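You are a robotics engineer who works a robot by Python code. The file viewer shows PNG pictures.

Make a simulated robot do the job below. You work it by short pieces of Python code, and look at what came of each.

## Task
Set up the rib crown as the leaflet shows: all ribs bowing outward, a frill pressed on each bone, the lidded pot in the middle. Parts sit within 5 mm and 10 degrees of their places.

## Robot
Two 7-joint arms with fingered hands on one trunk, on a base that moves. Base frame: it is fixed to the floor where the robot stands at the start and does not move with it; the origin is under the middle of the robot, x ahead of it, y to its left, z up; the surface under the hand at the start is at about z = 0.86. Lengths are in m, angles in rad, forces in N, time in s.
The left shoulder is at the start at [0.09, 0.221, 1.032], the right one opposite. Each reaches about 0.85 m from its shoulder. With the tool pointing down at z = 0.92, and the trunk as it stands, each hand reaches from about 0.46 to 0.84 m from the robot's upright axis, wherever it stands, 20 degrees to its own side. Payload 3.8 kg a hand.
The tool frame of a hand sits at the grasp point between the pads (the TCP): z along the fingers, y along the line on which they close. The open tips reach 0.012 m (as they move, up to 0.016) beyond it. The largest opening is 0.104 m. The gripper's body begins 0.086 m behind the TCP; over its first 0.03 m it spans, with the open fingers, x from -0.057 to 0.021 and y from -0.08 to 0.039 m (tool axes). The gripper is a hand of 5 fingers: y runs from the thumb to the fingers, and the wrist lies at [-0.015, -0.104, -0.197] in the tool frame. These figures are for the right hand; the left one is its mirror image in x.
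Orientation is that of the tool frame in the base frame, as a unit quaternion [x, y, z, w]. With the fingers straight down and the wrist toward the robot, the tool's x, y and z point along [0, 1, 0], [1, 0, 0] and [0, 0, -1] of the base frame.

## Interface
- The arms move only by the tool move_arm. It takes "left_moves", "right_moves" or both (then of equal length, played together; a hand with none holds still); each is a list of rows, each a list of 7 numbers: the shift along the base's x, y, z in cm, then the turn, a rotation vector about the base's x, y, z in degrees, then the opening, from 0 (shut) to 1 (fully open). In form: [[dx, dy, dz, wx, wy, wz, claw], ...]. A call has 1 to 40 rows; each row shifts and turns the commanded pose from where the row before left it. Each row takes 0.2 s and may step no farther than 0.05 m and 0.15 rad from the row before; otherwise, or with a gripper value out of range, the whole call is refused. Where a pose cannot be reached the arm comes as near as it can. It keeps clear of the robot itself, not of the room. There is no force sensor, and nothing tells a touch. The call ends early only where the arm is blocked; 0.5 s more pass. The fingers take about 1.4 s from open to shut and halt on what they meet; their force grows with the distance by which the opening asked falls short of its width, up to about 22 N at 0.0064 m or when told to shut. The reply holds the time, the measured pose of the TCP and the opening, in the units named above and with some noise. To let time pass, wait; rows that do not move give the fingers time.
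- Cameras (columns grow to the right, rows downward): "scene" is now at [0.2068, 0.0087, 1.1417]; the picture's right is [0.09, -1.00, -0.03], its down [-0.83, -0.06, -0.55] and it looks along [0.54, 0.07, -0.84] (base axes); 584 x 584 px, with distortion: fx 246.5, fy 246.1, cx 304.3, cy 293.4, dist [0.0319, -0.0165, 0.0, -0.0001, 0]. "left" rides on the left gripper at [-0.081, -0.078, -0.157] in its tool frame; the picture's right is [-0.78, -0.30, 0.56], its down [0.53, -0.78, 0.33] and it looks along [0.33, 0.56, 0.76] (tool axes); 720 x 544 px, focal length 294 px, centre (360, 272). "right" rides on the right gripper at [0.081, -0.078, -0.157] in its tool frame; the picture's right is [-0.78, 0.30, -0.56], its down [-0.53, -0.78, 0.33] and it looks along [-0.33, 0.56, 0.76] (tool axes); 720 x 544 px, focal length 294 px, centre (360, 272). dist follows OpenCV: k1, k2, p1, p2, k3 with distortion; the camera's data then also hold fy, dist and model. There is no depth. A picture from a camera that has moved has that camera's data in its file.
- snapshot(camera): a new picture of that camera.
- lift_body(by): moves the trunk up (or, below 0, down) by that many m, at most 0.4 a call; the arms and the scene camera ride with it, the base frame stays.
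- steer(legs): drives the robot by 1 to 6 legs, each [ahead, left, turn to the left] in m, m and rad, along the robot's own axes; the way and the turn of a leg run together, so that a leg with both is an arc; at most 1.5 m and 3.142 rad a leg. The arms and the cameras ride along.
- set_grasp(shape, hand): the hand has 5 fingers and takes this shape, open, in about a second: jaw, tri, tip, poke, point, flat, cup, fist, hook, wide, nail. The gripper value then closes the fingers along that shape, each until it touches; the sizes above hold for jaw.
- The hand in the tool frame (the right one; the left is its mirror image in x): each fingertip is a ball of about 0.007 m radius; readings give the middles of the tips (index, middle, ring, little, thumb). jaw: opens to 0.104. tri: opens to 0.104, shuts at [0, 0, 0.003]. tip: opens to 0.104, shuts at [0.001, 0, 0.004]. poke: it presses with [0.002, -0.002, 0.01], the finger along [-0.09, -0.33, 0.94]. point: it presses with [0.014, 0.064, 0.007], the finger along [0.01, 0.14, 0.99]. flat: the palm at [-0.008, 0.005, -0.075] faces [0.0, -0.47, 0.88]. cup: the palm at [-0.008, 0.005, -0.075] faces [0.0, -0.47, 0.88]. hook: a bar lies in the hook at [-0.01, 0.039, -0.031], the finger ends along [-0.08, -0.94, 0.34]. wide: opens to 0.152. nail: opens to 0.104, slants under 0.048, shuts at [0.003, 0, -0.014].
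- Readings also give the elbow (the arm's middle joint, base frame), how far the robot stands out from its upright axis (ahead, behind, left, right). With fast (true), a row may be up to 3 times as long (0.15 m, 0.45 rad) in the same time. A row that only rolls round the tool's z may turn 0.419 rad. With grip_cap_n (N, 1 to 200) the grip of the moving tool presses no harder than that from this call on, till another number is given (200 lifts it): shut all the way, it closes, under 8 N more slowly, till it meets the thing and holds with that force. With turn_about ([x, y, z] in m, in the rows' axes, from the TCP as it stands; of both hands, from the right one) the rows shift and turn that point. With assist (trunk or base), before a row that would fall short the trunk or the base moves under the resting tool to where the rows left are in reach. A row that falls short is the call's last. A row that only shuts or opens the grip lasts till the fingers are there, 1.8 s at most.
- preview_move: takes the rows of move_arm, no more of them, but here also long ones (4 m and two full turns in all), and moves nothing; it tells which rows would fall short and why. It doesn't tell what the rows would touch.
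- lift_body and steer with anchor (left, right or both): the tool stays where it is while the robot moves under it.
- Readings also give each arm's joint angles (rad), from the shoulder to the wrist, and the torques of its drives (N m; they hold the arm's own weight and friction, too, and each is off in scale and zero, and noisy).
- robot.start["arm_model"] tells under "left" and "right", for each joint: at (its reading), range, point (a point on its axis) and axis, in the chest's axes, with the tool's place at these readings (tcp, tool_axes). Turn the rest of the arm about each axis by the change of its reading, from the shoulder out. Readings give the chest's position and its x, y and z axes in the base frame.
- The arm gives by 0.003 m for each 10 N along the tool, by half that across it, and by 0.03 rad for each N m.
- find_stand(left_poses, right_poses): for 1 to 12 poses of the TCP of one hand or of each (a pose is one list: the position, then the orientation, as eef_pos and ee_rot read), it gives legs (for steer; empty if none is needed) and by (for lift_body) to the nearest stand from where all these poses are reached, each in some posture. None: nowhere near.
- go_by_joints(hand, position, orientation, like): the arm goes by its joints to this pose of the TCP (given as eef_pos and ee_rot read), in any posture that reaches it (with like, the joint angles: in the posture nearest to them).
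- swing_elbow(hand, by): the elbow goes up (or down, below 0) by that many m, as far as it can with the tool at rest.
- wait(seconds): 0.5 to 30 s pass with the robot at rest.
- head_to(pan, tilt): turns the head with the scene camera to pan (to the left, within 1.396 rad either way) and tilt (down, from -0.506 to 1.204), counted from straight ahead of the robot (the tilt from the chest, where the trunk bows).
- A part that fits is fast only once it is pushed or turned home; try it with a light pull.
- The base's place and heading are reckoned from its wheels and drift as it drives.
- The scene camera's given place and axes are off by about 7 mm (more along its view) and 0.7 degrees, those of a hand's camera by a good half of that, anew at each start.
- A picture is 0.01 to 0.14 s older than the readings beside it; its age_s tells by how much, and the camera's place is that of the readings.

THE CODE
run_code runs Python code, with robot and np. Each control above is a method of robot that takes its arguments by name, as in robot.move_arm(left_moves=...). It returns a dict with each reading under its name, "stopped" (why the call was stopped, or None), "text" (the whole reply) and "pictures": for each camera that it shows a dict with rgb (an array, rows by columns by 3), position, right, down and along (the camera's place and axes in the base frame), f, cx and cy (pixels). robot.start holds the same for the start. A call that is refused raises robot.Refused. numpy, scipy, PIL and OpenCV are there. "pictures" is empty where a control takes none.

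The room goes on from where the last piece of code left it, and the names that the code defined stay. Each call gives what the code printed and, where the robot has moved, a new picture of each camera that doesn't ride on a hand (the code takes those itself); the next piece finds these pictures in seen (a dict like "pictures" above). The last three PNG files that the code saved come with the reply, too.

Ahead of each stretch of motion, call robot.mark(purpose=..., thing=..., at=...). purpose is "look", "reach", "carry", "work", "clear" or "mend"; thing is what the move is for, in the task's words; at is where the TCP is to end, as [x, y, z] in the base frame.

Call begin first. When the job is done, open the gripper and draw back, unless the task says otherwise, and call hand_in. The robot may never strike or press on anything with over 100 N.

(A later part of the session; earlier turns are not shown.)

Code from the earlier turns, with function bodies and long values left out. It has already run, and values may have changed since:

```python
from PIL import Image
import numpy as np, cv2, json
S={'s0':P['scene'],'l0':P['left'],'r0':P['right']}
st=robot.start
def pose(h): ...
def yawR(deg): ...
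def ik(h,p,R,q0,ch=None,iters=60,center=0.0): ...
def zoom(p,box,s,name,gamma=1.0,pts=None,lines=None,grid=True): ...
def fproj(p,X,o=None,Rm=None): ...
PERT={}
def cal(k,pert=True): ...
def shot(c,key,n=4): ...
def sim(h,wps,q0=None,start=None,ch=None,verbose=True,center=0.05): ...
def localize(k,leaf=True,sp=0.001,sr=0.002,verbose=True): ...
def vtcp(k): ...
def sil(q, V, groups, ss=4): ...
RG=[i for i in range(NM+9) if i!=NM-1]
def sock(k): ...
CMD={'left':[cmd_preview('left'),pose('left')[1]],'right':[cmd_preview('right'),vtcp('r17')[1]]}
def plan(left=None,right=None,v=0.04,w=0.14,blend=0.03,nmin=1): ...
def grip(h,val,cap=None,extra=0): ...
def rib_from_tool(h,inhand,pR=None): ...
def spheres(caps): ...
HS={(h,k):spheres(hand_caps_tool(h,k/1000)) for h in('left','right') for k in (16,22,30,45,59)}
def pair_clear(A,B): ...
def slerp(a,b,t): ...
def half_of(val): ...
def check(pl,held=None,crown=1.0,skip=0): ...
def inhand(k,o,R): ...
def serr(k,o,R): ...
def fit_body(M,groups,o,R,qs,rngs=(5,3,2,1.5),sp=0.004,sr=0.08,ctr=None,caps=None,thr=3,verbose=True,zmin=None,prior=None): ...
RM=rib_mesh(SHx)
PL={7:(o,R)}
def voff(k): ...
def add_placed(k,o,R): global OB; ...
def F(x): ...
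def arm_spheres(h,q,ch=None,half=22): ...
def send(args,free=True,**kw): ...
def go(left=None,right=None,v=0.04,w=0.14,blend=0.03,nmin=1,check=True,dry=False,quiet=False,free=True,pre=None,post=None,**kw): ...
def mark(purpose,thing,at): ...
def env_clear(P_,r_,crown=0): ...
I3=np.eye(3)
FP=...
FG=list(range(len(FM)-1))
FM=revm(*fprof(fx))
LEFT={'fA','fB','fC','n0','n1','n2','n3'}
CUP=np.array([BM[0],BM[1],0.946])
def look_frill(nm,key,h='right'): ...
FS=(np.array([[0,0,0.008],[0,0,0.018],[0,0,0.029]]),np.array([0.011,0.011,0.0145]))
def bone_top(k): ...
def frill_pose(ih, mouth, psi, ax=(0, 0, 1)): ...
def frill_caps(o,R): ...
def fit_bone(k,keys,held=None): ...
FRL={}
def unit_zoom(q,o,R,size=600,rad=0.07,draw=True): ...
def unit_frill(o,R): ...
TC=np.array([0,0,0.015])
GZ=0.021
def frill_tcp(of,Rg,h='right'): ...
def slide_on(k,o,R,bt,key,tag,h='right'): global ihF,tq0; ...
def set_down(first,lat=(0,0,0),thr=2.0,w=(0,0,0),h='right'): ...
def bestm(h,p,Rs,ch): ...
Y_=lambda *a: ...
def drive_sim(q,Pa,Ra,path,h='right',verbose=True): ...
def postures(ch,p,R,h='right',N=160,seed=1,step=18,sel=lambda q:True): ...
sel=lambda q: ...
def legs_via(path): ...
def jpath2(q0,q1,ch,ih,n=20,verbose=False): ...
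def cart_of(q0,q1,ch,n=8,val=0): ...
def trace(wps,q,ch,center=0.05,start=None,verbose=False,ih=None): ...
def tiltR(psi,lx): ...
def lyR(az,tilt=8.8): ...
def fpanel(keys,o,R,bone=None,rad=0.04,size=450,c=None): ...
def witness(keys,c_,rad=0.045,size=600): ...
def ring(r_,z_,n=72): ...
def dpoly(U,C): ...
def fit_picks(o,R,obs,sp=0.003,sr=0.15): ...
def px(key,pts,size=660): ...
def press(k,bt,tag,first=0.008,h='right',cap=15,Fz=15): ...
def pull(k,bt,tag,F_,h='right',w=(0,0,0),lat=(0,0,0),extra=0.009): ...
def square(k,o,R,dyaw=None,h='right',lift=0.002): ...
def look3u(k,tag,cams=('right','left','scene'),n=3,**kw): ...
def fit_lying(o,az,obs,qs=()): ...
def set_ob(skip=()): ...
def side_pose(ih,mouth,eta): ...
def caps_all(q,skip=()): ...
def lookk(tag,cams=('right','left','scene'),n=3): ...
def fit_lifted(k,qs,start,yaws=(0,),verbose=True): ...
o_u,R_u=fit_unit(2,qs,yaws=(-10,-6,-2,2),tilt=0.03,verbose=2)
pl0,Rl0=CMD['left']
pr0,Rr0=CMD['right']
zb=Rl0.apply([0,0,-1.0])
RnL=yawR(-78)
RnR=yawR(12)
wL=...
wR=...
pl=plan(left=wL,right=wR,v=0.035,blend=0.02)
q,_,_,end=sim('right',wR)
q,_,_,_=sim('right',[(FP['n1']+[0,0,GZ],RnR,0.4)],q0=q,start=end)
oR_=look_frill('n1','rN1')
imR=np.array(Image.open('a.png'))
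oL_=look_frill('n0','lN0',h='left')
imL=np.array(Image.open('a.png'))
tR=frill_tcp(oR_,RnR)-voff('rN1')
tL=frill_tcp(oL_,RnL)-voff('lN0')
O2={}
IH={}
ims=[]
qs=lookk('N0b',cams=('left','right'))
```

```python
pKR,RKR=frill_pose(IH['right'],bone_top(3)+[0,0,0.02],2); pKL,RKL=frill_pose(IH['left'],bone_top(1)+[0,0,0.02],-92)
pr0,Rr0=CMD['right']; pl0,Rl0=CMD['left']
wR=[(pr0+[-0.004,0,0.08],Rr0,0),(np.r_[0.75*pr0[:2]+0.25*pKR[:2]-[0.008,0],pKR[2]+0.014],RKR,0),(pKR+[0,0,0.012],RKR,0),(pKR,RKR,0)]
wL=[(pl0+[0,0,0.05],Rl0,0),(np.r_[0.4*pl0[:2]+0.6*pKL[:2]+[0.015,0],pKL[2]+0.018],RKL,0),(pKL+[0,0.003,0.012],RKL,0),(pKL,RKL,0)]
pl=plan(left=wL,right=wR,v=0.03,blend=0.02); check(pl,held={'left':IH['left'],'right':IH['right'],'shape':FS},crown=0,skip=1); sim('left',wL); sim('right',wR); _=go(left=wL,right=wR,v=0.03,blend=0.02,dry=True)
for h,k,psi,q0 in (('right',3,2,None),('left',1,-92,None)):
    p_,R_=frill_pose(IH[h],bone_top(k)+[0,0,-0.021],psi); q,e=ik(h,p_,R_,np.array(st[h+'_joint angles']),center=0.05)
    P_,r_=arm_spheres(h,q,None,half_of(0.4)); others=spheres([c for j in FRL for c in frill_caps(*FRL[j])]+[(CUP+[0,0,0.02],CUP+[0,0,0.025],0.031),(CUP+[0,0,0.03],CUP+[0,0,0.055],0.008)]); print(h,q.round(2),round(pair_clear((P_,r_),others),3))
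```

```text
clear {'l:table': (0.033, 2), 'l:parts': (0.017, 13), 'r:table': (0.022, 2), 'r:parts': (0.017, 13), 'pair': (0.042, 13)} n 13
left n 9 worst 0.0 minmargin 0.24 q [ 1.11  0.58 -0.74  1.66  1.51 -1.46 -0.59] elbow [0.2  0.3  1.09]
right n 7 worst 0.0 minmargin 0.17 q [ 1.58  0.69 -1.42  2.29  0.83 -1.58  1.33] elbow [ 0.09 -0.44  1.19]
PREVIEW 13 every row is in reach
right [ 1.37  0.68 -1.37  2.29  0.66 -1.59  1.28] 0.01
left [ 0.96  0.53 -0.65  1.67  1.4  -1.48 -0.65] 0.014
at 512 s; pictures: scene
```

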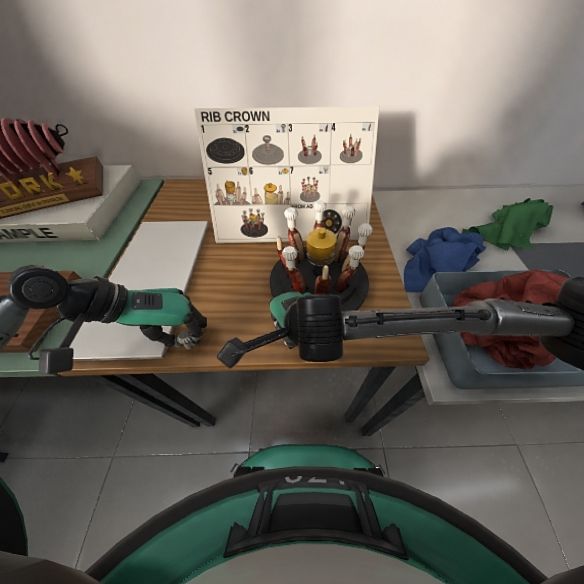

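```python
others=spheres([c for j in FRL for c in frill_caps(*FRL[j])]+[(CUP+[0,0,0.02],CUP+[0,0,0.025],0.031),(CUP+[0,0,0.03],CUP+[0,0,0.055],0.008)])
for h,k,psis in (('right',3,(-22,-14,-6,2,10,18)),('left',1,(-110,-100,-92,-84))):
    for psi in psis:
        p_,R_=frill_pose(IH[h],bone_top(k)+[0,0,-0.022],psi); out=[]
        for val in (0.15,0.4):
            P_,r_=HS[(h,half_of(val))]; W=p_+R_.apply(P_); D=np.linalg.norm(W[:,None]-others[0][None],axis=2)-r_[:,None]-others[1][None]; i,j=np.unravel_index(D.argmin(),D.shape); out.append((round(float(D.min()),3),P_[i].round(3).tolist(),others[0][j].round(2).tolist()))
        print(h,psi,out)
```

```text
right -22 [(0.016, [-0.027, 0.014, -0.028], [0.3, -0.18, 1.01]), (0.016, [-0.027, 0.014, -0.028], [0.3, -0.18, 1.01])]
right -14 [(0.015, [-0.027, 0.014, -0.028], [0.3, -0.18, 1.01]), (0.013, [-0.009, 0.045, 0.0], [0.37, -0.13, 0.97])]
right -6 [(0.015, [-0.027, 0.014, -0.028], [0.3, -0.18, 1.01]), (0.011, [-0.009, 0.045, 0.0], [0.37, -0.13, 0.97])]
right 2 [(0.015, [-0.04, 0.004, -0.038], [0.3, -0.18, 1.01]), (0.01, [-0.009, 0.045, 0.0], [0.37, -0.13, 0.97])]
right 10 [(0.014, [-0.04, 0.004, -0.038], [0.3, -0.18, 1.01]), (0.01, [-0.009, 0.045, 0.0], [0.37, -0.13, 0.97])]
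right 18 [(0.014, [-0.04, 0.004, -0.038], [0.3, -0.18, 1.01]), (0.012, [-0.009, 0.045, 0.0], [0.37, -0.13, 0.97])]
left -110 [(0.015, [0.04, 0.004, -0.038], [0.44, -0.08, 1.01]), (0.011, [0.009, 0.045, 0.0], [0.37, -0.13, 0.97])]
left -100 [(0.017, [0.04, 0.004, -0.038], [0.44, -0.08, 1.01]), (0.011, [0.009, 0.045, 0.0], [0.37, -0.13, 0.97])]
left -92 [(0.017, [0.027, 0.014, -0.028], [0.44, -0.08, 1.01]), (0.013, [0.009, 0.045, 0.0], [0.37, -0.13, 0.97])]
left -84 [(0.018, [0.027, 0.014, -0.028], [0.44, -0.08, 1.01]), (0.016, [0.009, 0.045, 0.0], [0.37, -0.13, 0.97])]
at 512 s; pictures: none, as the robot has not moved
```

```python
mark('carry','frill',pKR)
go(left=wL,right=wR,v=0.03,blend=0.02)
qs=lookk('O31',cams=('left','right','scene'),n=4); keys=['lO31','rO31','sO31']; FO={}; BO={}; ims=[]
for h,k in (('left',1),('right',3)):
    FO[h]=rib_from_tool(h,IH[h],vtcp(h[0]+'O31'))
for h,k in (('left',1),('right',3)):
    oth='right' if h=='left' else 'left'
    FO[h]=fit_body(FM,FG,*FO[h],qs,sp=np.array([0.002,0.002,0.001]),sr=np.array([0.05,0.05,0.001]),ctr=TC,rngs=(3,2,1.5,1.5),caps=caps_all(qs[0])+frill_caps(*FO[oth])+[c for j in FRL for c in frill_caps(*FRL[j])])
    ob_,Rb_=fit_bone(k,keys,FO[h]); BO[h]=(ob_,Rb_,ob_+Rb_@[0.0217,0,0.1287]); print(h,'mouth-bone',((FO[h][0]-BO[h][2])*1000).round(1),np.degrees(FO[h][1][:2,2]).round(1),st[h+'_grip_width'])
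    ims.append(fpanel(keys,*FO[h],(ob_,Rb_),rad=0.04,size=480,c=FO[h][0]+[0,0,0.003]))
Image.fromarray(np.vstack(ims)).save('a.png')
```

```text
left n 13 err mm [ 0.8 -0.2 -0. ] deg [-0.  -0.1  0.1] w 0.0098 q [ 1.03  0.49 -0.6   1.66  1.4  -1.57 -0.6 ]
right n 13 err mm [-0.1 -1.7  0.6] deg [ 0.1  0.  -0.2] w 0.0086 q [ 1.48  0.67 -1.32  2.28  0.8  -1.64  1.27]
  shift mm [-0.2 -0.6  0.7] rot deg [ 1.2  2.6 -0. ] [(22, 0.11), (2, 0.06), (0, None)]
  shift mm [-0.3  0.1  1.1] rot deg [-0.  0.  0.] [(47, 0.2), (48, 0.52), (26, 0.26)]
left mouth-bone [ 0.5 -1.8 19.1] [ 2.6 -1.2] 0.0098
  shift mm [2.1 1.3 1.4] rot deg [ 0.  -0.8  0. ] [(27, 0.39), (26, 0.34), (15, 0.17)]
  shift mm [-0.1  0.4  0.1] rot deg [ 0. -0. -0.] [(51, 0.58), (53, 0.26), (25, 0.21)]
right mouth-bone [ 2.   0.6 21.7] [-0.8 -0.1] 0.0086
at 516 s; pictures: scene, a.png
```

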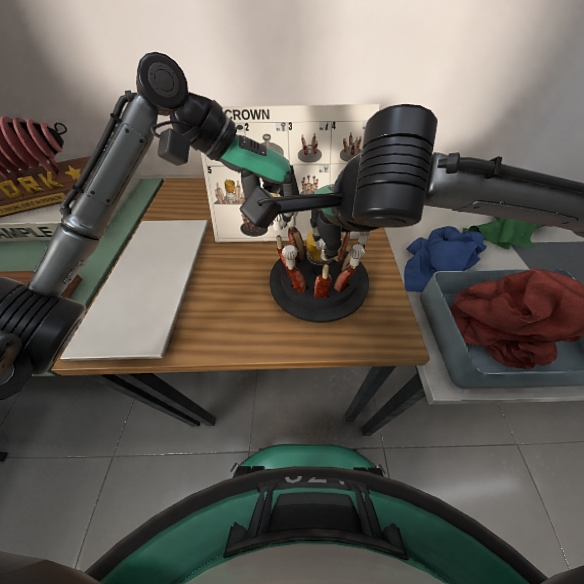

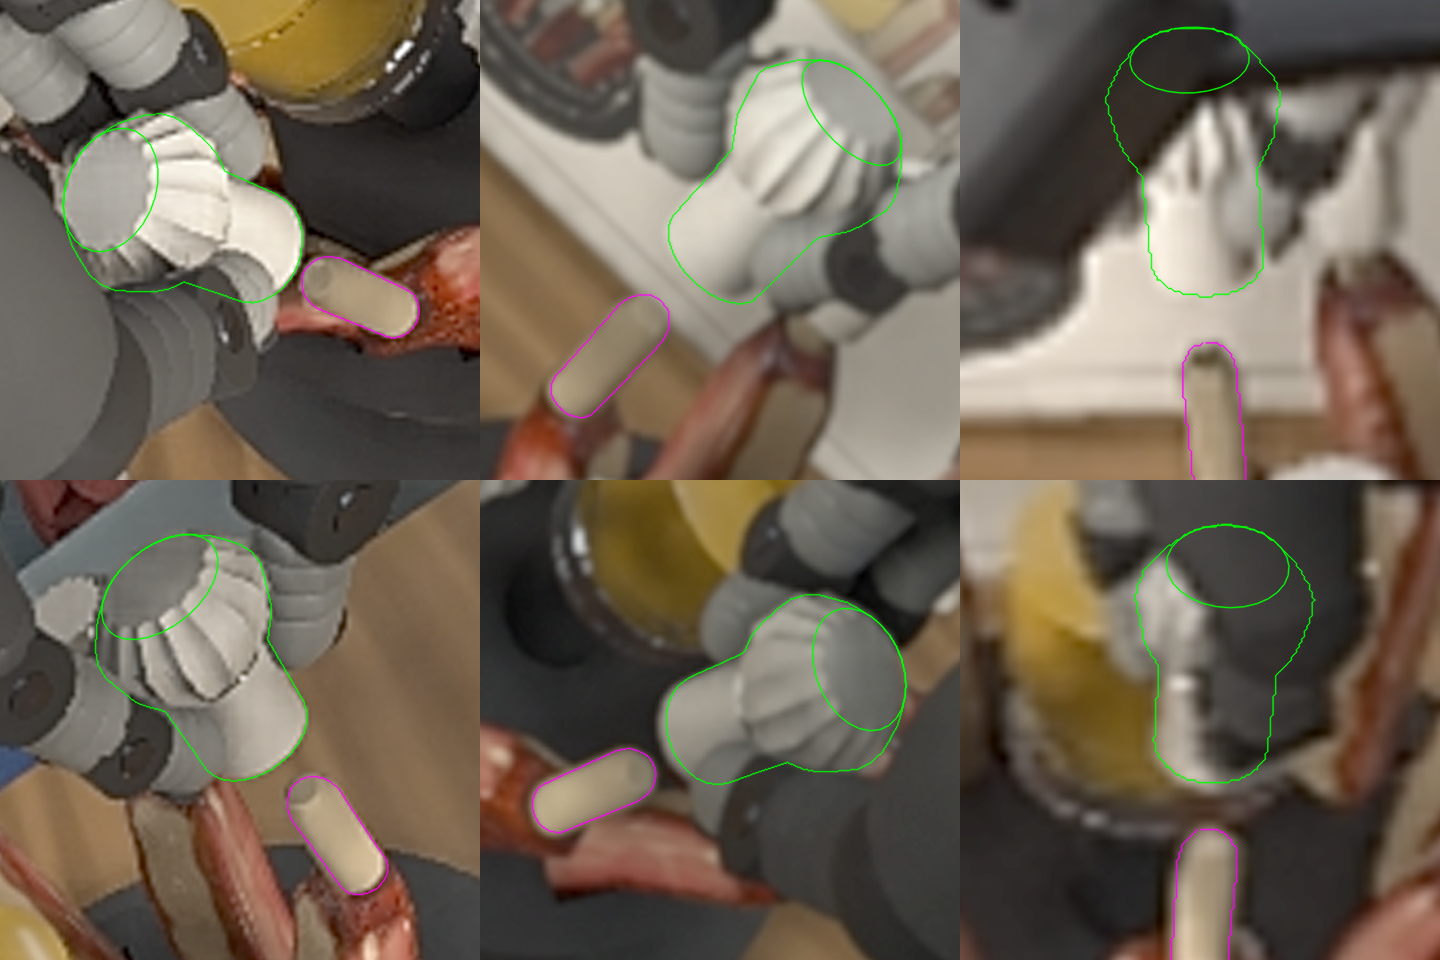

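```python
o3_,R3_=FO['right']; bt3=BO['right'][2]
o,R,err=slide_on(3,o3_+[-0.0002,0.0004,-0.0005],R3_,bt3,'rO31','S3'); shot('left','lS3',2)
assert np.abs(err).max()<3
F_=press(3,bt3,'S3',first=0.012,Fz=14.5); shot('left','lS3p',2)
if F_[2]>11:
    pull(3,bt3,'S3',F_); shot('left','lS3u',2)
    for k_ in ('lS3','lS3p','lS3u'): PERT[k_]=PERT['lO31']
    Image.fromarray(witness(['lS3','lS3p','lS3u'],bt3+[0,0,-0.022],rad=0.035,size=500)).save('b.png')
```

```text
err [ 1.  -0.4  0.2]
  mouth-bone [  0.7  -0.4 -11.4]  fitted [ -0.1   0.  -10.8][ 1.8 -0.8] w 0.0086
right moved mm [-0.8  0.6 -7. ] deg [ 0.1 -0.2  0. ] w 0.0092 None
  force [-0.4 -0.1  5.7]
right moved mm [-0.6  0.6 -3.1] deg [ 0.  -0.2  0.1] w 0.0098 None
  force [-1.8 -0.1 12. ]
right moved mm [0.7 1.1 0.3] deg [ 0.1 -0.1 -0.1] w 0.0099 None
  force [-2.1 -0.7 15. ]
  mouth-bone [ -1.2   1.5 -21.9]  fitted [ -3.    1.3 -21.9][0.9 0. ] w 0.0099
right moved mm [-0.6 -0.   8. ] deg [-0.1  0.6 -0.1] w 0.0098 None
  force [-0.2 -1.  -0.4]
  mouth-bone [ -1.2   0.7 -14.4]  fitted [ -1.6   0.7 -12.2][ 1.2 -0.3] w 0.0098
at 521 s; pictures: scene, a.png, b.png
```

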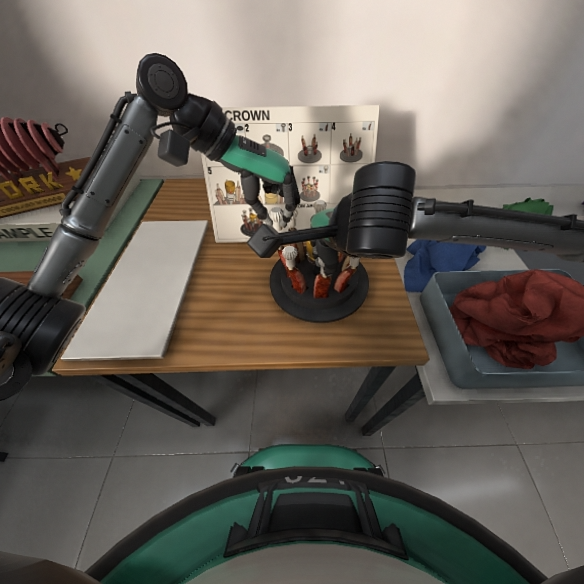

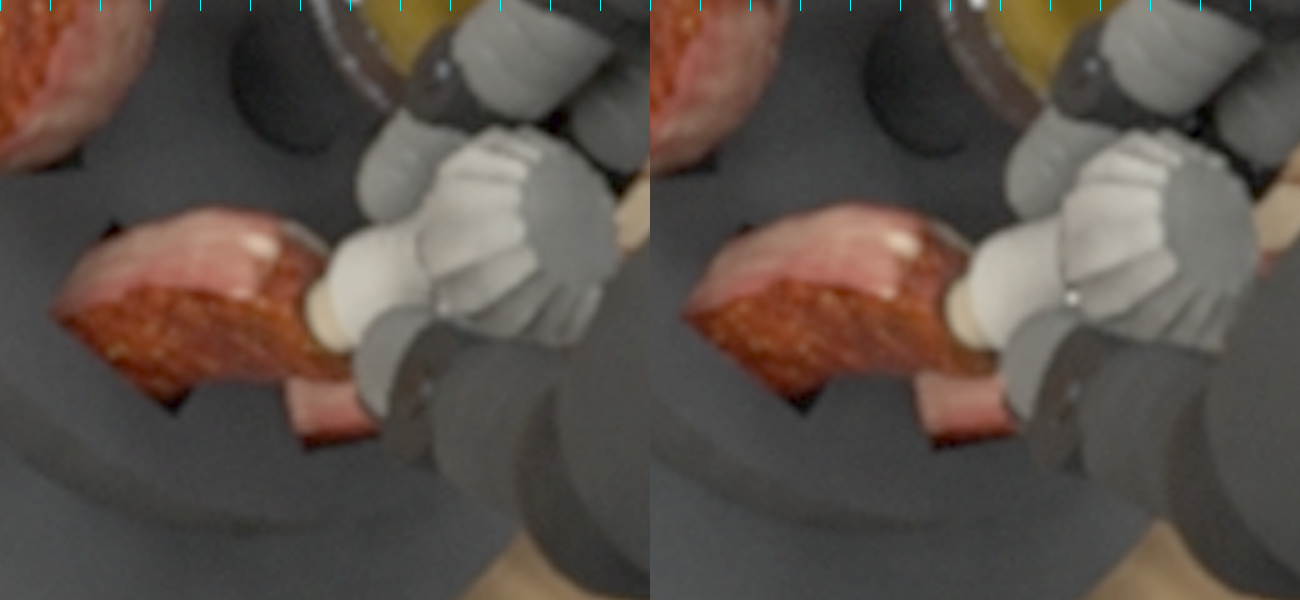

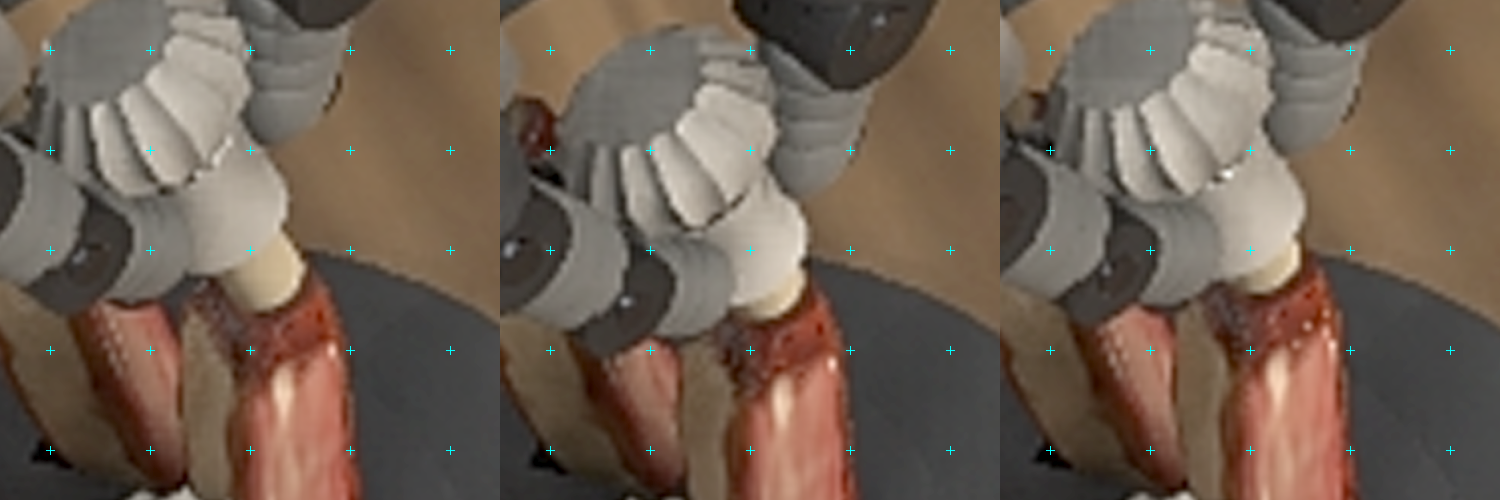

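```python
qs=lookk('S3v'); o_u,R_u=fit_lifted(3,qs,(PL[3][0]+[0,0,0.005],PL[3][1]),yaws=(-3,0,3))
mark('work','rib 3 (set back down, square)',pose('right')[0]+[0,0,-0.004])
yaw=serr(3,o_u,R_u)[1][2]; assert 2<yaw<14; square(3,o_u,R_u,dyaw=-(yaw+7)/2,lift=0.0015)
qs=lookk('S3w'); o_u,R_u=fit_lifted(3,qs,(sock(3)[0]+[0,0,-0.0225],sock(3)[1]),yaws=(-4,0,4))
Image.fromarray(np.hstack([unit_zoom(q,o_u,R_u,size=480) for q in qs])).save('a.png')
```

```text
3  in socket frame mm (r,t,u) [ -0.4  -1.9 -18.7] rot deg [-0.7 -0.2  3.2]
  move [-0.   1.6 -3.5] [-0.7  0.4 -5.1]
right n 3 err mm [1.  2.3 0.2] deg [-0.1 -0.  -0.2] w 0.0095 q [ 1.42  0.62 -1.4   2.26  0.69 -1.69  1.37]
3  in socket frame mm (r,t,u) [ -0.6  -2.5 -22. ] rot deg [-1.  -0.6 -2.6]
at 522 s; pictures: scene, a.png
```

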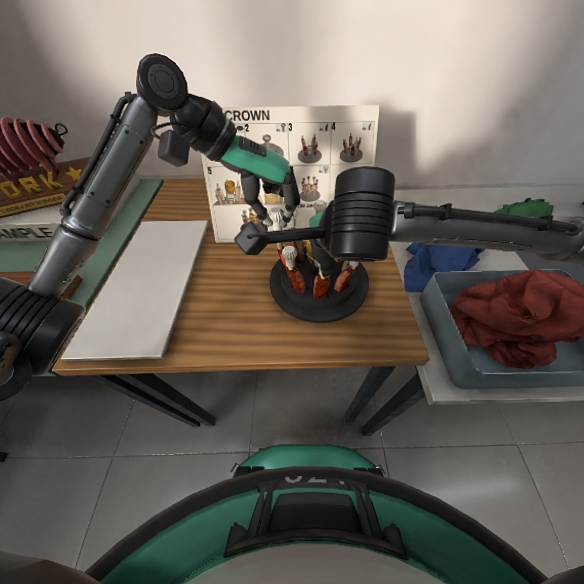

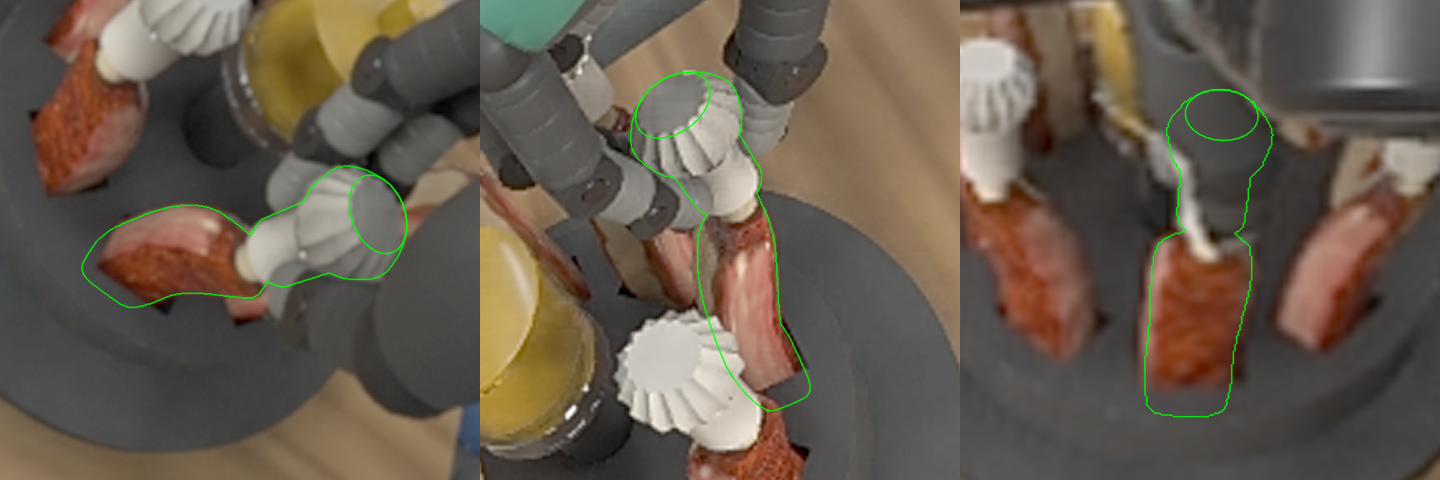

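```python
set_down(0.002,lat=(-0.0002,-0.0015,0))
mark('clear','frill on bone 3',pose('right')[0]+[0,0,0.05])
grip('right',0.4,cap=10)
o_u,R_u=look3u(3,'S3o'); add_placed(3,o_u,R_u); FRL[3]=unit_frill(o_u,R_u); set_ob(('lying',))
keys=['lS3o','rS3o','sS3o']; qs=[cal(x) for x in keys]
o1_,R1_=rib_from_tool('left',inhand('lO31',*FO['left']),vtcp('lS3o'))
o1_,R1_=fit_body(FM,FG,o1_,R1_,qs,sp=np.array([0.002,0.002,0.001]),sr=np.array([0.04,0.04,0.001]),ctr=TC,rngs=(3,2,1.5,1.5),caps=caps_all(qs[0])+[c for j in FRL for c in frill_caps(*FRL[j])])
ob1,Rb1=fit_bone(1,keys,(o1_,R1_)); bt1=ob1+Rb1@[0.0217,0,0.1287]; print('mouth-bone',((o1_-bt1)*1000).round(1),np.degrees(R1_[:2,2]).round(1),st['left_grip_width'])
Image.fromarray(fpanel(keys,o1_,R1_,(ob1,Rb1),rad=0.04,size=480,c=o1_+[0,0,0.003])).save('b.png')
```

```text
right moved mm [-0.6 -3.  -3.1] deg [0. 0. 0.] w 0.0095 None
  force [-1.  -0.2  1.2]
right moved mm [-0.7  0.8  0.6] deg [ 0.1 -0.1  0. ] w 0.01 None
  force [0.8 0.5 2.1]
right grip 0.4 w 0.0427 tips [[0.0087, 0.028, 0.0034], [-0.0093, 0.0277, 0.0035], [-0.0005, -0.0289, 0.003]] None
3  in socket frame mm (r,t,u) [ -0.8  -1.5 -23.9] rot deg [-0.4 -0.9 -1.8]
  shift mm [ 0.2  0.3 -0.3] rot deg [-0.8 -0.9  0. ] [(19, 0.39), (14, 0.26), (3, 0.63)]
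  shift mm [0.  0.1 0.1] rot deg [0. 0. 0.] [(53, 0.43), (52, 0.33), (8, 0.32)]
mouth-bone [ 0.6 -1.3 20.2] [ 1.7 -0.4] 0.0096
at 525 s; pictures: scene, a.png, b.png
```

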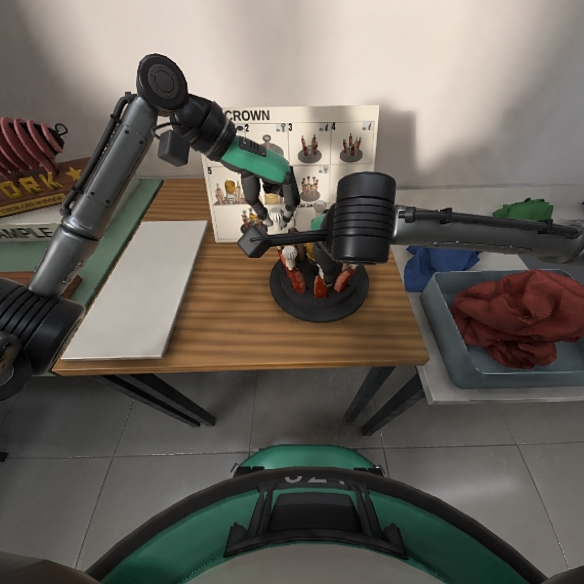

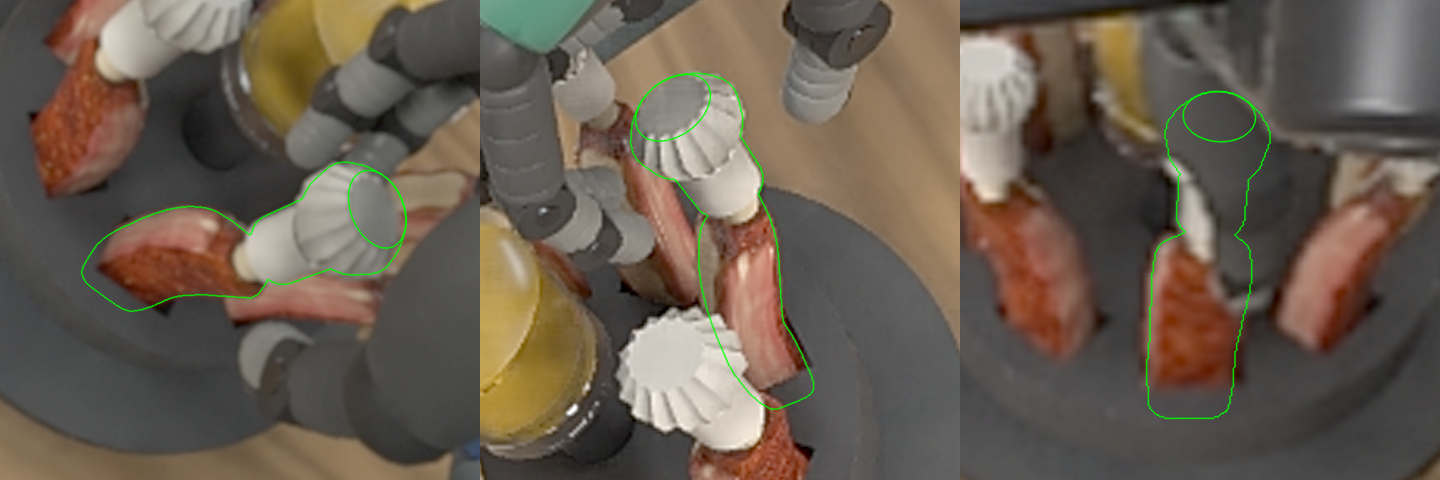

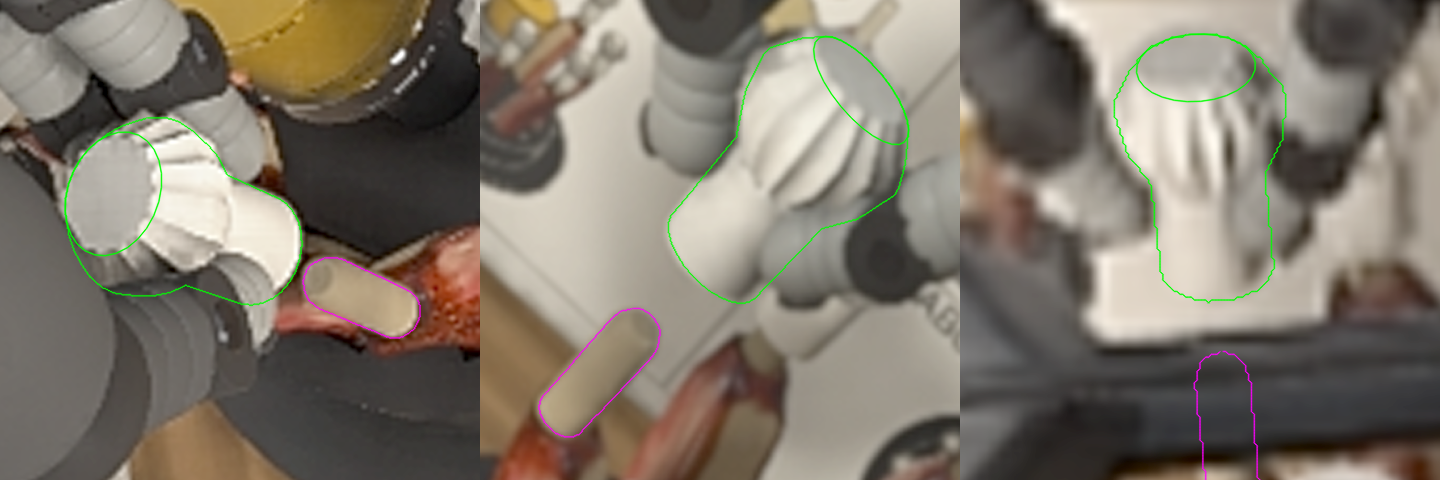

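```python
w_=check(plan(left=[(CMD['left'][0]+[0,0,-0.045],CMD['left'][1],0)]),crown=0); assert w_['pair'][0]>0.02
o,R,err=slide_on(1,o1_,R1_,bt1,'lS3o','S1',h='left'); shot('right','rS1',2)
assert np.abs(err).max()<3
F_=press(1,bt1,'S1',first=0.012,Fz=14.5,h='left'); shot('right','rS1p',2)
if F_[2]>11:
    pull(1,bt1,'S1',F_,h='left'); shot('right','rS1u',2)
    for k_ in ('rS1','rS1p','rS1u'): PERT[k_]=PERT['rS3o']
    Image.fromarray(witness(['rS1','rS1p','rS1u'],bt1+[0,0,-0.022],rad=0.035,size=500)).save('b.png')
```

```text
clear {'l:parts': (0.002, 2), 'pair': (0.033, 2)} n 2
  err [-0.2 -1.1  0.7]
  mouth-bone [ -1.2   0.1 -11.1]  fitted [ -1.9  -0.1 -10.7][ 1.5 -0.3] w 0.009
left moved mm [-1.  -0.5 -8.3] deg [-0.1 -0.3  0.2] w 0.009 None
  force [1.2 0.5 7. ]
left moved mm [ 1.3  1.8 -0.9] deg [-0.1  0.  -0. ] w 0.0091 None
  force [ 1.9 -1.   9.6]
left moved mm [ 1.4  0.4 -1.7] deg [ 0.  -0.1 -0.1] w 0.0093 None
  force [ 1.7  0.9 13.4]
  mouth-bone [ -1.    0.6 -20.8]  fitted [ -2.3   5.6 -17.3][  0.6 -10.2] w 0.0093
left moved mm [-2.5 -1.9  7.3] deg [ 0.2  0.4 -0.1] w 0.0086 None
  force [ 1.1  0.2 -0.6]
  mouth-bone [ -1.5   0.6 -15.3]  fitted [ -1.3   0.7 -14. ][-0.2 -0.9] w 0.0086
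at 529 s; pictures: scene, a.png, b.png
```

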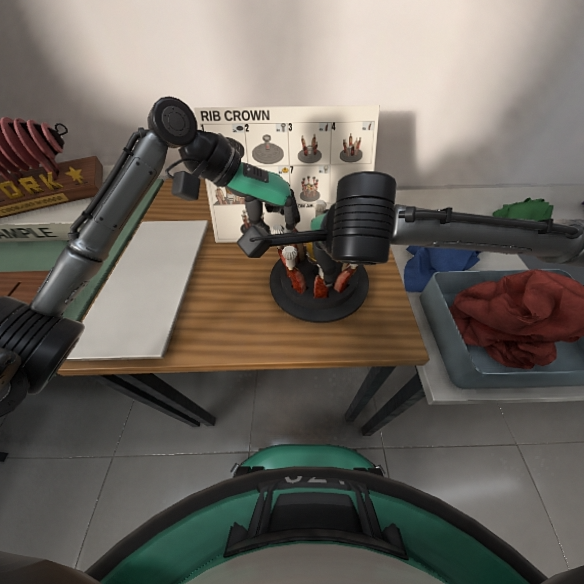

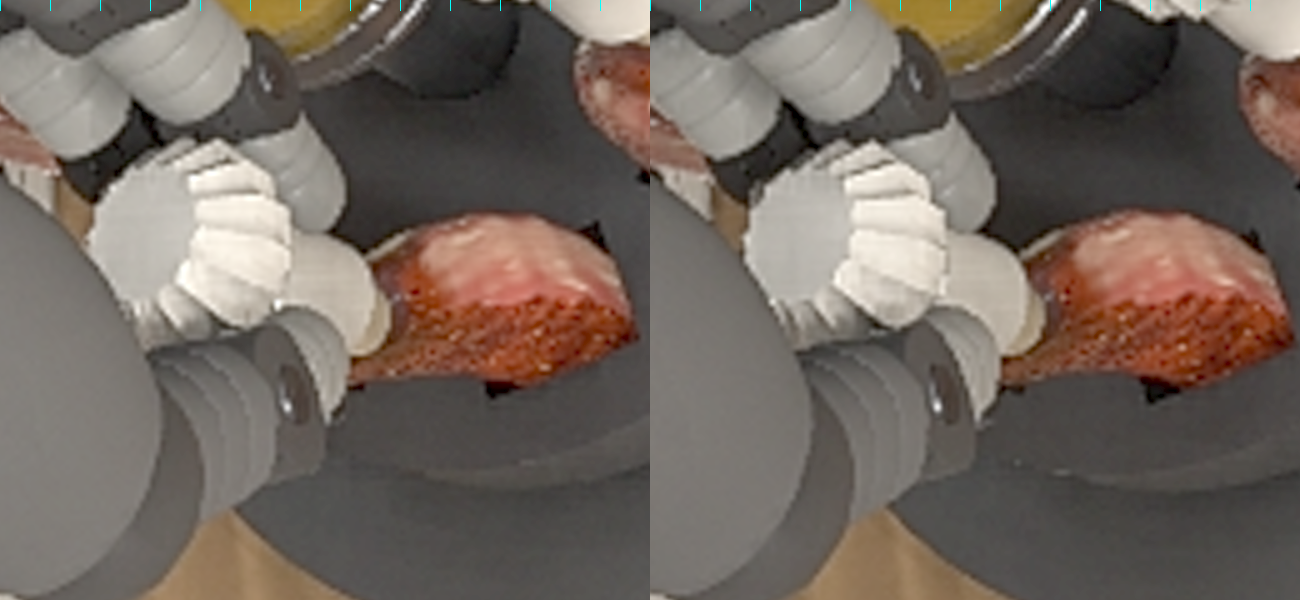

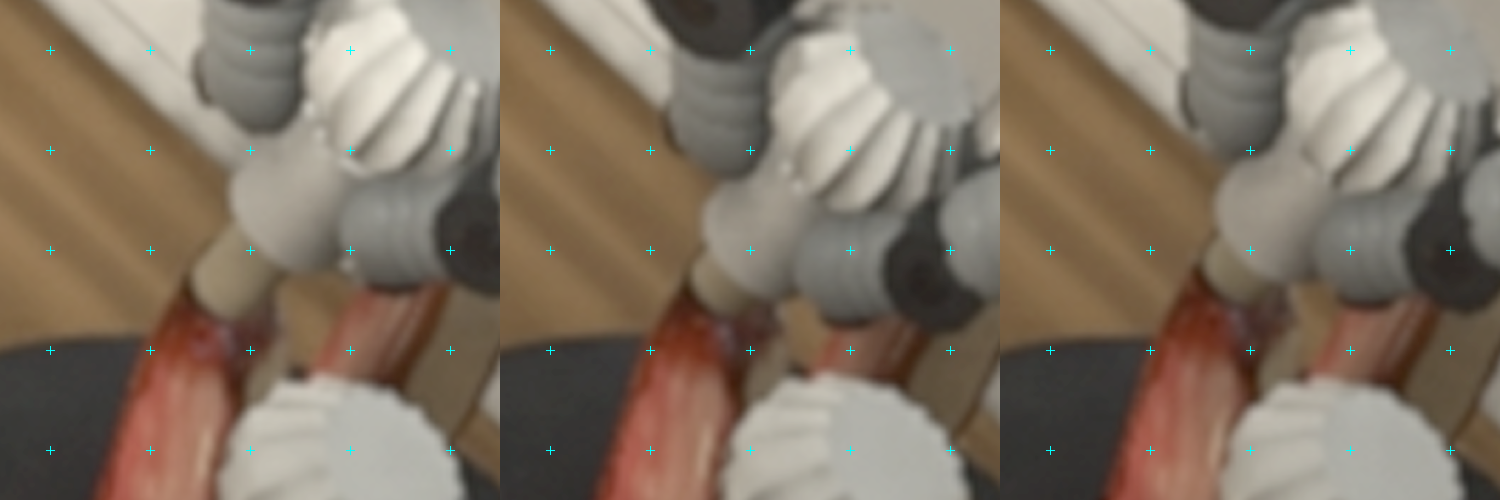

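```python
qs=lookk('S1v',cams=('left','right','scene')); o_u,R_u=fit_lifted(1,qs,(PL[1][0]+[0,0,0.004],PL[1][1]),yaws=(-6,-3,0,3))
mark('work','rib 1 (set back down, square)',pose('left')[0]+[0,0,-0.004])
yaw=serr(1,o_u,R_u)[1][2]; assert abs(yaw)<12; square(1,o_u,R_u,dyaw=-0.8*yaw,lift=0.0015,h='left')
qs=lookk('S1w',cams=('left','right','scene')); o_u,R_u=fit_lifted(1,qs,(sock(1)[0]+[0,0,-0.0225],sock(1)[1]),yaws=(-4,0,4))
Image.fromarray(np.hstack([unit_zoom(q,o_u,R_u,size=480) for q in qs])).save('a.png')
```

```text
1  in socket frame mm (r,t,u) [  0.1   1.7 -20.9] rot deg [ 0.2 -0.5  6.2]
  move [ 3.2 -0.2 -1.5] [-0.  -0.1 -4.9]
left n 3 err mm [ 0.7 -0.4 -1.2] deg [0.2 0.  0. ] w 0.0086 q [ 0.96  0.49 -0.61  1.64  1.41 -1.53 -0.75]
1  in socket frame mm (r,t,u) [ -0.9   1.8 -22.6] rot deg [ 1.  -0.2  1.3]
at 530 s; pictures: scene, a.png
```

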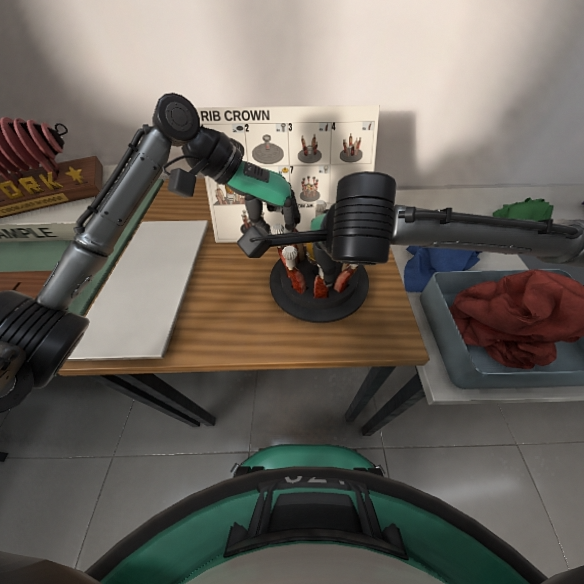

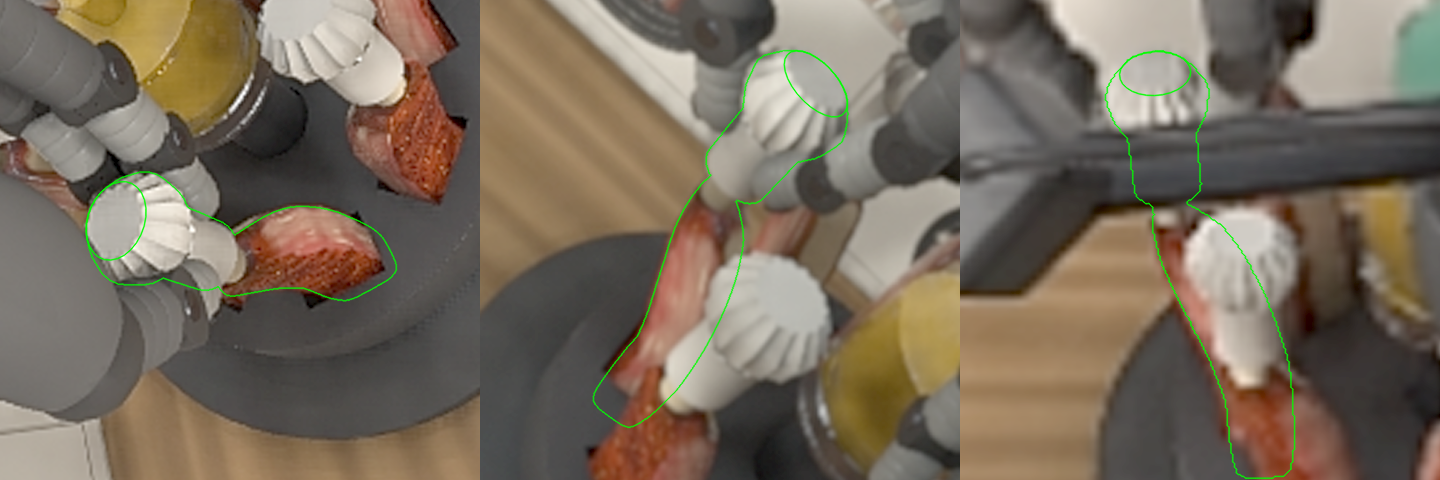

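```python
set_down(0.002,lat=(0.0004,0,0),h='left')
mark('clear','frill on bone 1',pose('left')[0]+[0,0,0.05])
grip('left',0.4,cap=10)
o_u,R_u=look3u(1,'S1o',cams=('left','right','scene')); add_placed(1,o_u,R_u); FRL[1]=unit_frill(o_u,R_u); set_ob(('lying',))
pl0,Rl0=CMD['left']; pr0,Rr0=CMD['right']
for nm,h,P_,R_ in (('L','left',[0.30,0.13,1.07],tiltR(-62,18)),('R','right',[0.27,-0.30,1.07],tiltR(40,18))):
    wps=[(CMD[h][0]+[0,0,0.06],CMD[h][1],0.4),(np.array(P_),R_,0.7)]; sim(h,wps); print(np.array(P_)+R_.apply([0.081*(1 if h=='right' else -1),-0.078,-0.157]))
```

```text
left moved mm [-0.4 -1.6 -0.1] deg [-0.   0.   0.1] w 0.0086 None
  force [-1.2  0.   0.1]
left moved mm [-0.8  1.1 -3.5] deg [-0.1 -0.1  0. ] w 0.0087 None
  force [ 0.8 -0.4  2.6]
left grip 0.4 w 0.0428 tips [[-0.0089, 0.0281, 0.0038], [0.0083, 0.0273, 0.0036], [-0.0003, -0.0294, 0.0032]] None
1  in socket frame mm (r,t,u) [ -1.1   1.3 -24.6] rot deg [ 0.1 -0.4  1.7]
left n 7 worst 0.0 minmargin 0.19 q [-0.07  1.1   0.43  2.33  1.69 -1.14 -0.33] elbow [0.   0.45 1.08]
[0.17087799 0.20030877 1.19521255]
right n 7 worst 0.0 minmargin 0.1 q [ 1.37  1.58 -1.2   2.22  1.92 -0.71 -0.36] elbow [-0.15 -0.54  1.2 ]
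[ 0.12394202 -0.3168192   1.19521255]
at 534 s; pictures: scene, a.png
```

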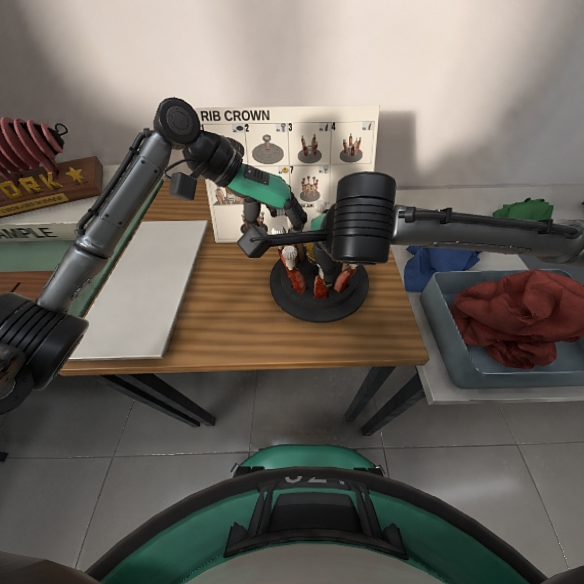

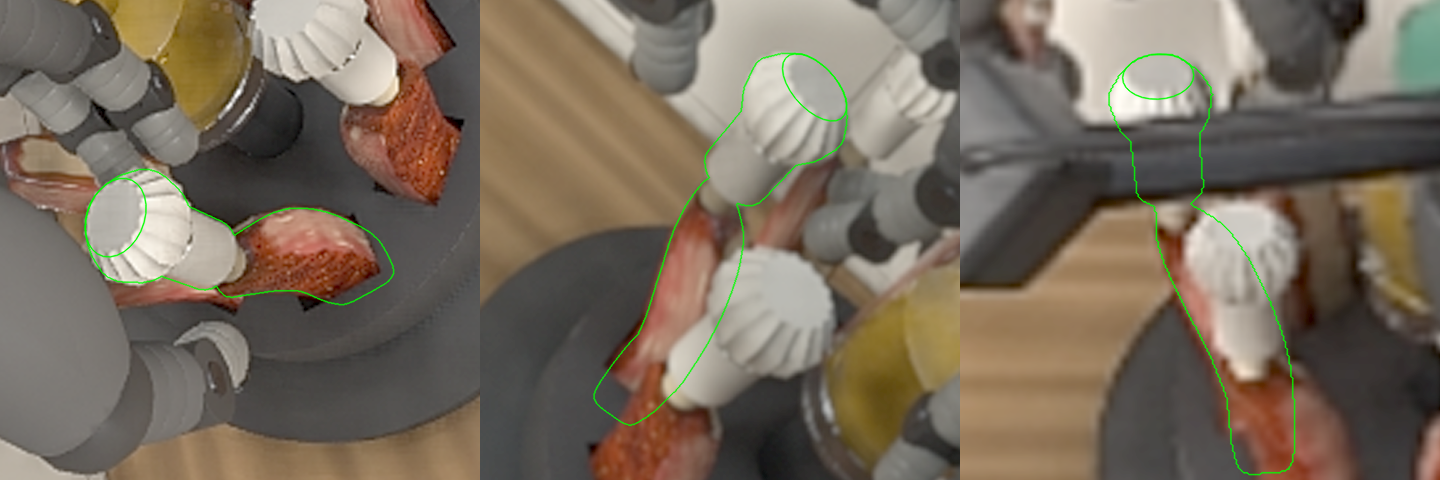

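```python
for k_ in S:
    if k_.startswith('r_A') or k_.startswith('r_B'):
        p_=vtcp(k_)[0]; print(k_,p_.round(4),S[k_]['st']['right_grip_width'],round(S[k_]['st']['t'],1))
```

```text
r_A1 [ 0.76   -0.0976  0.9493] 0.0389 335.0
r_A2 [ 0.7612 -0.1002  0.8978] 0.0389 336.8
r_A3 [ 0.7613 -0.1002  0.8981] 0.0212 338.3
r_A4 [ 0.4563 -0.145   1.0572] 0.0198 343.8
r_A5 [ 0.4558 -0.1403  1.0239] 0.0207 345.4
r_A6 [ 0.4554 -0.1404  1.0174] 0.0218 347.0
r_A7 [ 0.4553 -0.14    1.017 ] 0.0195 348.1
r_A8 [ 0.4559 -0.1391  1.0214] 0.0187 349.1
r_A9 [ 0.4557 -0.1397  1.0171] 0.0387 351.5
r_B1 [ 0.7942 -0.2496  0.9488] 0.0391 357.4
r_B2a [ 0.7963 -0.2485  0.9001] 0.0391 359.2
r_B2b [ 0.7965 -0.2486  0.9005] 0.0197 360.5
r_B4 [ 0.4189 -0.1974  1.0591] 0.018 367.6
r_B5 [ 0.4146 -0.1953  1.0269] 0.017 369.2
r_B6p [ 0.4134 -0.1975  1.0243] 0.0138 370.1
r_B6u [ 0.4141 -0.1956  1.0312] 0.0069 371.2
r_B7 [ 0.4121 -0.1957  1.0357] 0.0428 373.1
r_B8 [ 0.4217 -0.1976  1.0485] 0.0431 374.8
r_B9 [ 0.4217 -0.1976  1.0486] 0.0431 374.8
r_B10 [ 0.4341 -0.2095  1.0162] 0.0431 377.0
r_B11 [ 0.4334 -0.2095  1.017 ] 0.0213 378.5
r_B12 [ 0.4208 -0.1952  1.0233] 0.0176 380.2
r_B13 [ 0.4205 -0.1932  1.02  ] 0.045 382.8
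r_B14 [ 0.4205 -0.1947  1.0057] 0.0144 385.3
r_B15 [ 0.4208 -0.1966  1.0114] 0.0115 386.4
r_B16 [ 0.4206 -0.1978  1.0009] 0.0123 389.6
r_B17 [ 0.4207 -0.1976  0.9985] 0.0419 391.3
at 534 s; pictures: none, as the robot has not moved
```

```python
rows=[]
for k,keys in ((7,('r_A7','r_A8','r_A9')),(6,('r_B14','r_B15','r_B17'))):
    ims=[]
    for key in keys:
        q=cal(key); o_r,R_r=PL[k]; uv=fproj(q,o_r+R_r@[0.0217,0,0.102]); x0,y0=int(uv[0]-45),int(uv[1]-35)
        ims.append(zoom(q,(x0,y0,x0+80,y0+70),6,None,0.6,grid=False,lines=sil(q,RM@R_r.T+o_r,RG)[3]+[(fproj(q,ring(0.005,0.1287-0.0265)@R_r.T+o_r+R_r@[0.0217,0,0]),(255,0,255))]))
    rows.append(np.hstack(ims))
Image.fromarray(np.vstack(rows)).save('a.png')
```

```text
at 534 s; pictures: a.png
```

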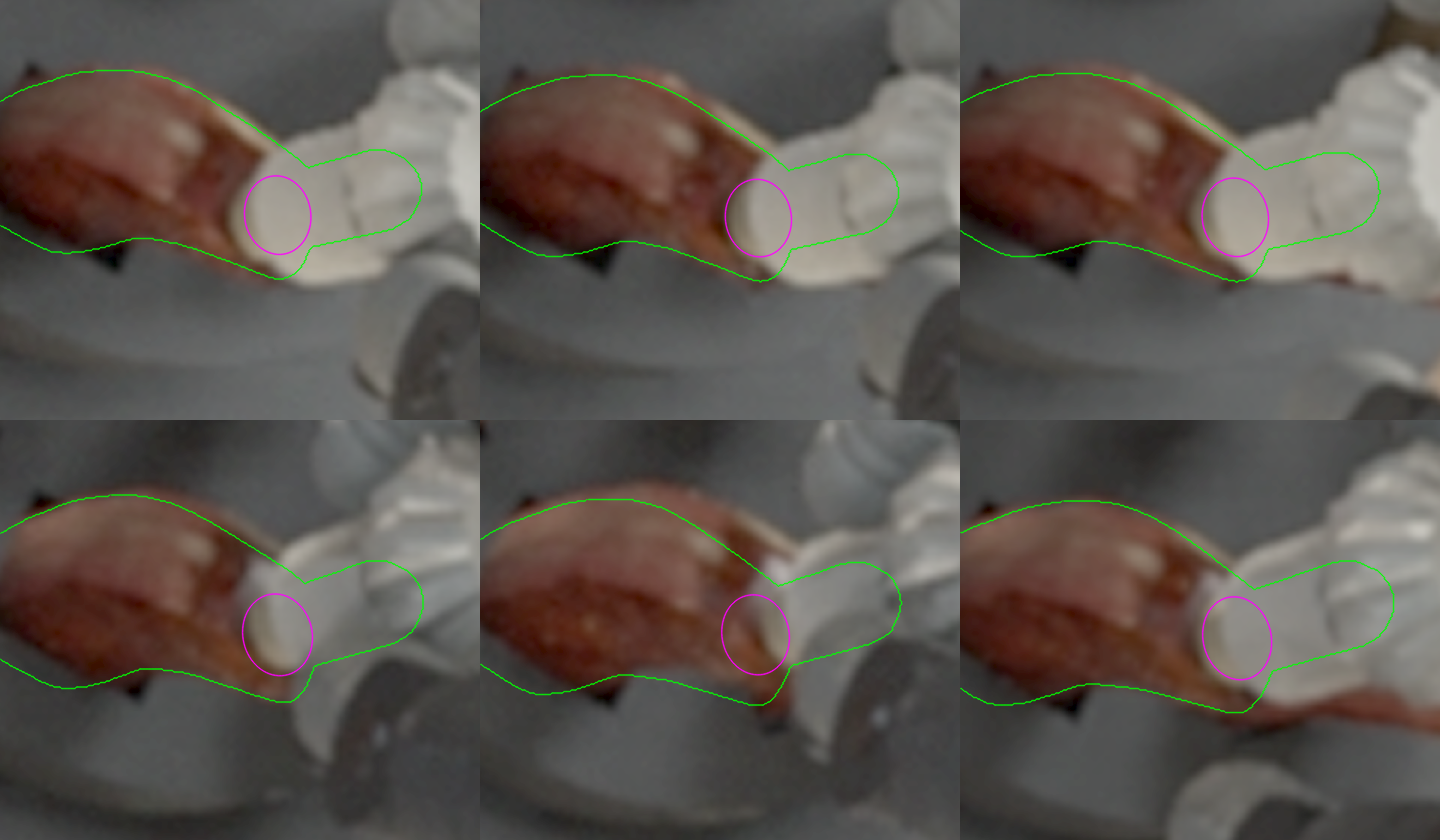

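```python
pl0,Rl0=CMD['left']; pr0,Rr0=CMD['right']
wL=[(pl0+[0,0,0.06],Rl0,0.42),(np.array([0.39,0.06,1.085]),slerp(Rl0,tiltR(-85,12),0.5),0.7),(np.array([0.39,0.17,1.09]),tiltR(-85,12),1.0)]
wR=[(pr0+[0,0,0.06],Rr0,0.42),(np.array([0.30,-0.23,1.09]),slerp(Rr0,tiltR(35,8),0.5),0.7),(np.array([0.33,-0.35,1.09]),tiltR(35,8),1.0)]
pl=plan(left=wL,right=wR,v=0.03,blend=0.02); w_=check(pl,crown=0,skip=0); w2=check(pl,crown=0,skip=3); sim('left',wL); sim('right',wR)
assert min(v[0] for v in w2.values())>0.008 and min(v[0] for v in w_.values())>0.002
mark('clear','rib crown',wR[-1][0])
go(left=wL,right=wR,v=0.03,blend=0.02)
qs=lookk('End',cams=('left','right','scene'),n=6)
Image.fromarray(np.hstack([S['lEnd']['rgb'],S['rEnd']['rgb']])).save('a.png')
Image.fromarray(zoom(cal('sEnd'),(260,190,390,330),7,None,0.7,grid=False)).save('b.png')
```

```text
clear {'l:parts': (0.005, 1), 'r:parts': (0.006, 1), 'pair': (0.025, 2)} n 12
  clear {'l:parts': (0.031, 4), 'r:parts': (0.036, 4)} n 12
left n 7 worst 0.0 minmargin 0.43 q [ 0.87  1.05 -0.34  1.66  1.91 -1.55 -0.85] elbow [0.12 0.42 1.11]
right n 8 worst 0.0 minmargin 0.2 q [ 1.45  1.32 -1.13  1.89  1.77 -1.04 -0.24] elbow [-0.07 -0.53  1.19]
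left n 12 err mm [ 0.  -0.2 -1.6] deg [0.1 0.1 0.1] w 0.1029 q [ 0.79  0.88 -0.14  1.66  1.75 -1.7  -0.81]
right n 12 err mm [ 0.3  1.4 -1.3] deg [0.  0.  0.1] w 0.0978 q [ 1.33  1.3  -1.    1.89  1.74 -1.08 -0.24]
at 544 s; pictures: scene, a.png, b.png
```

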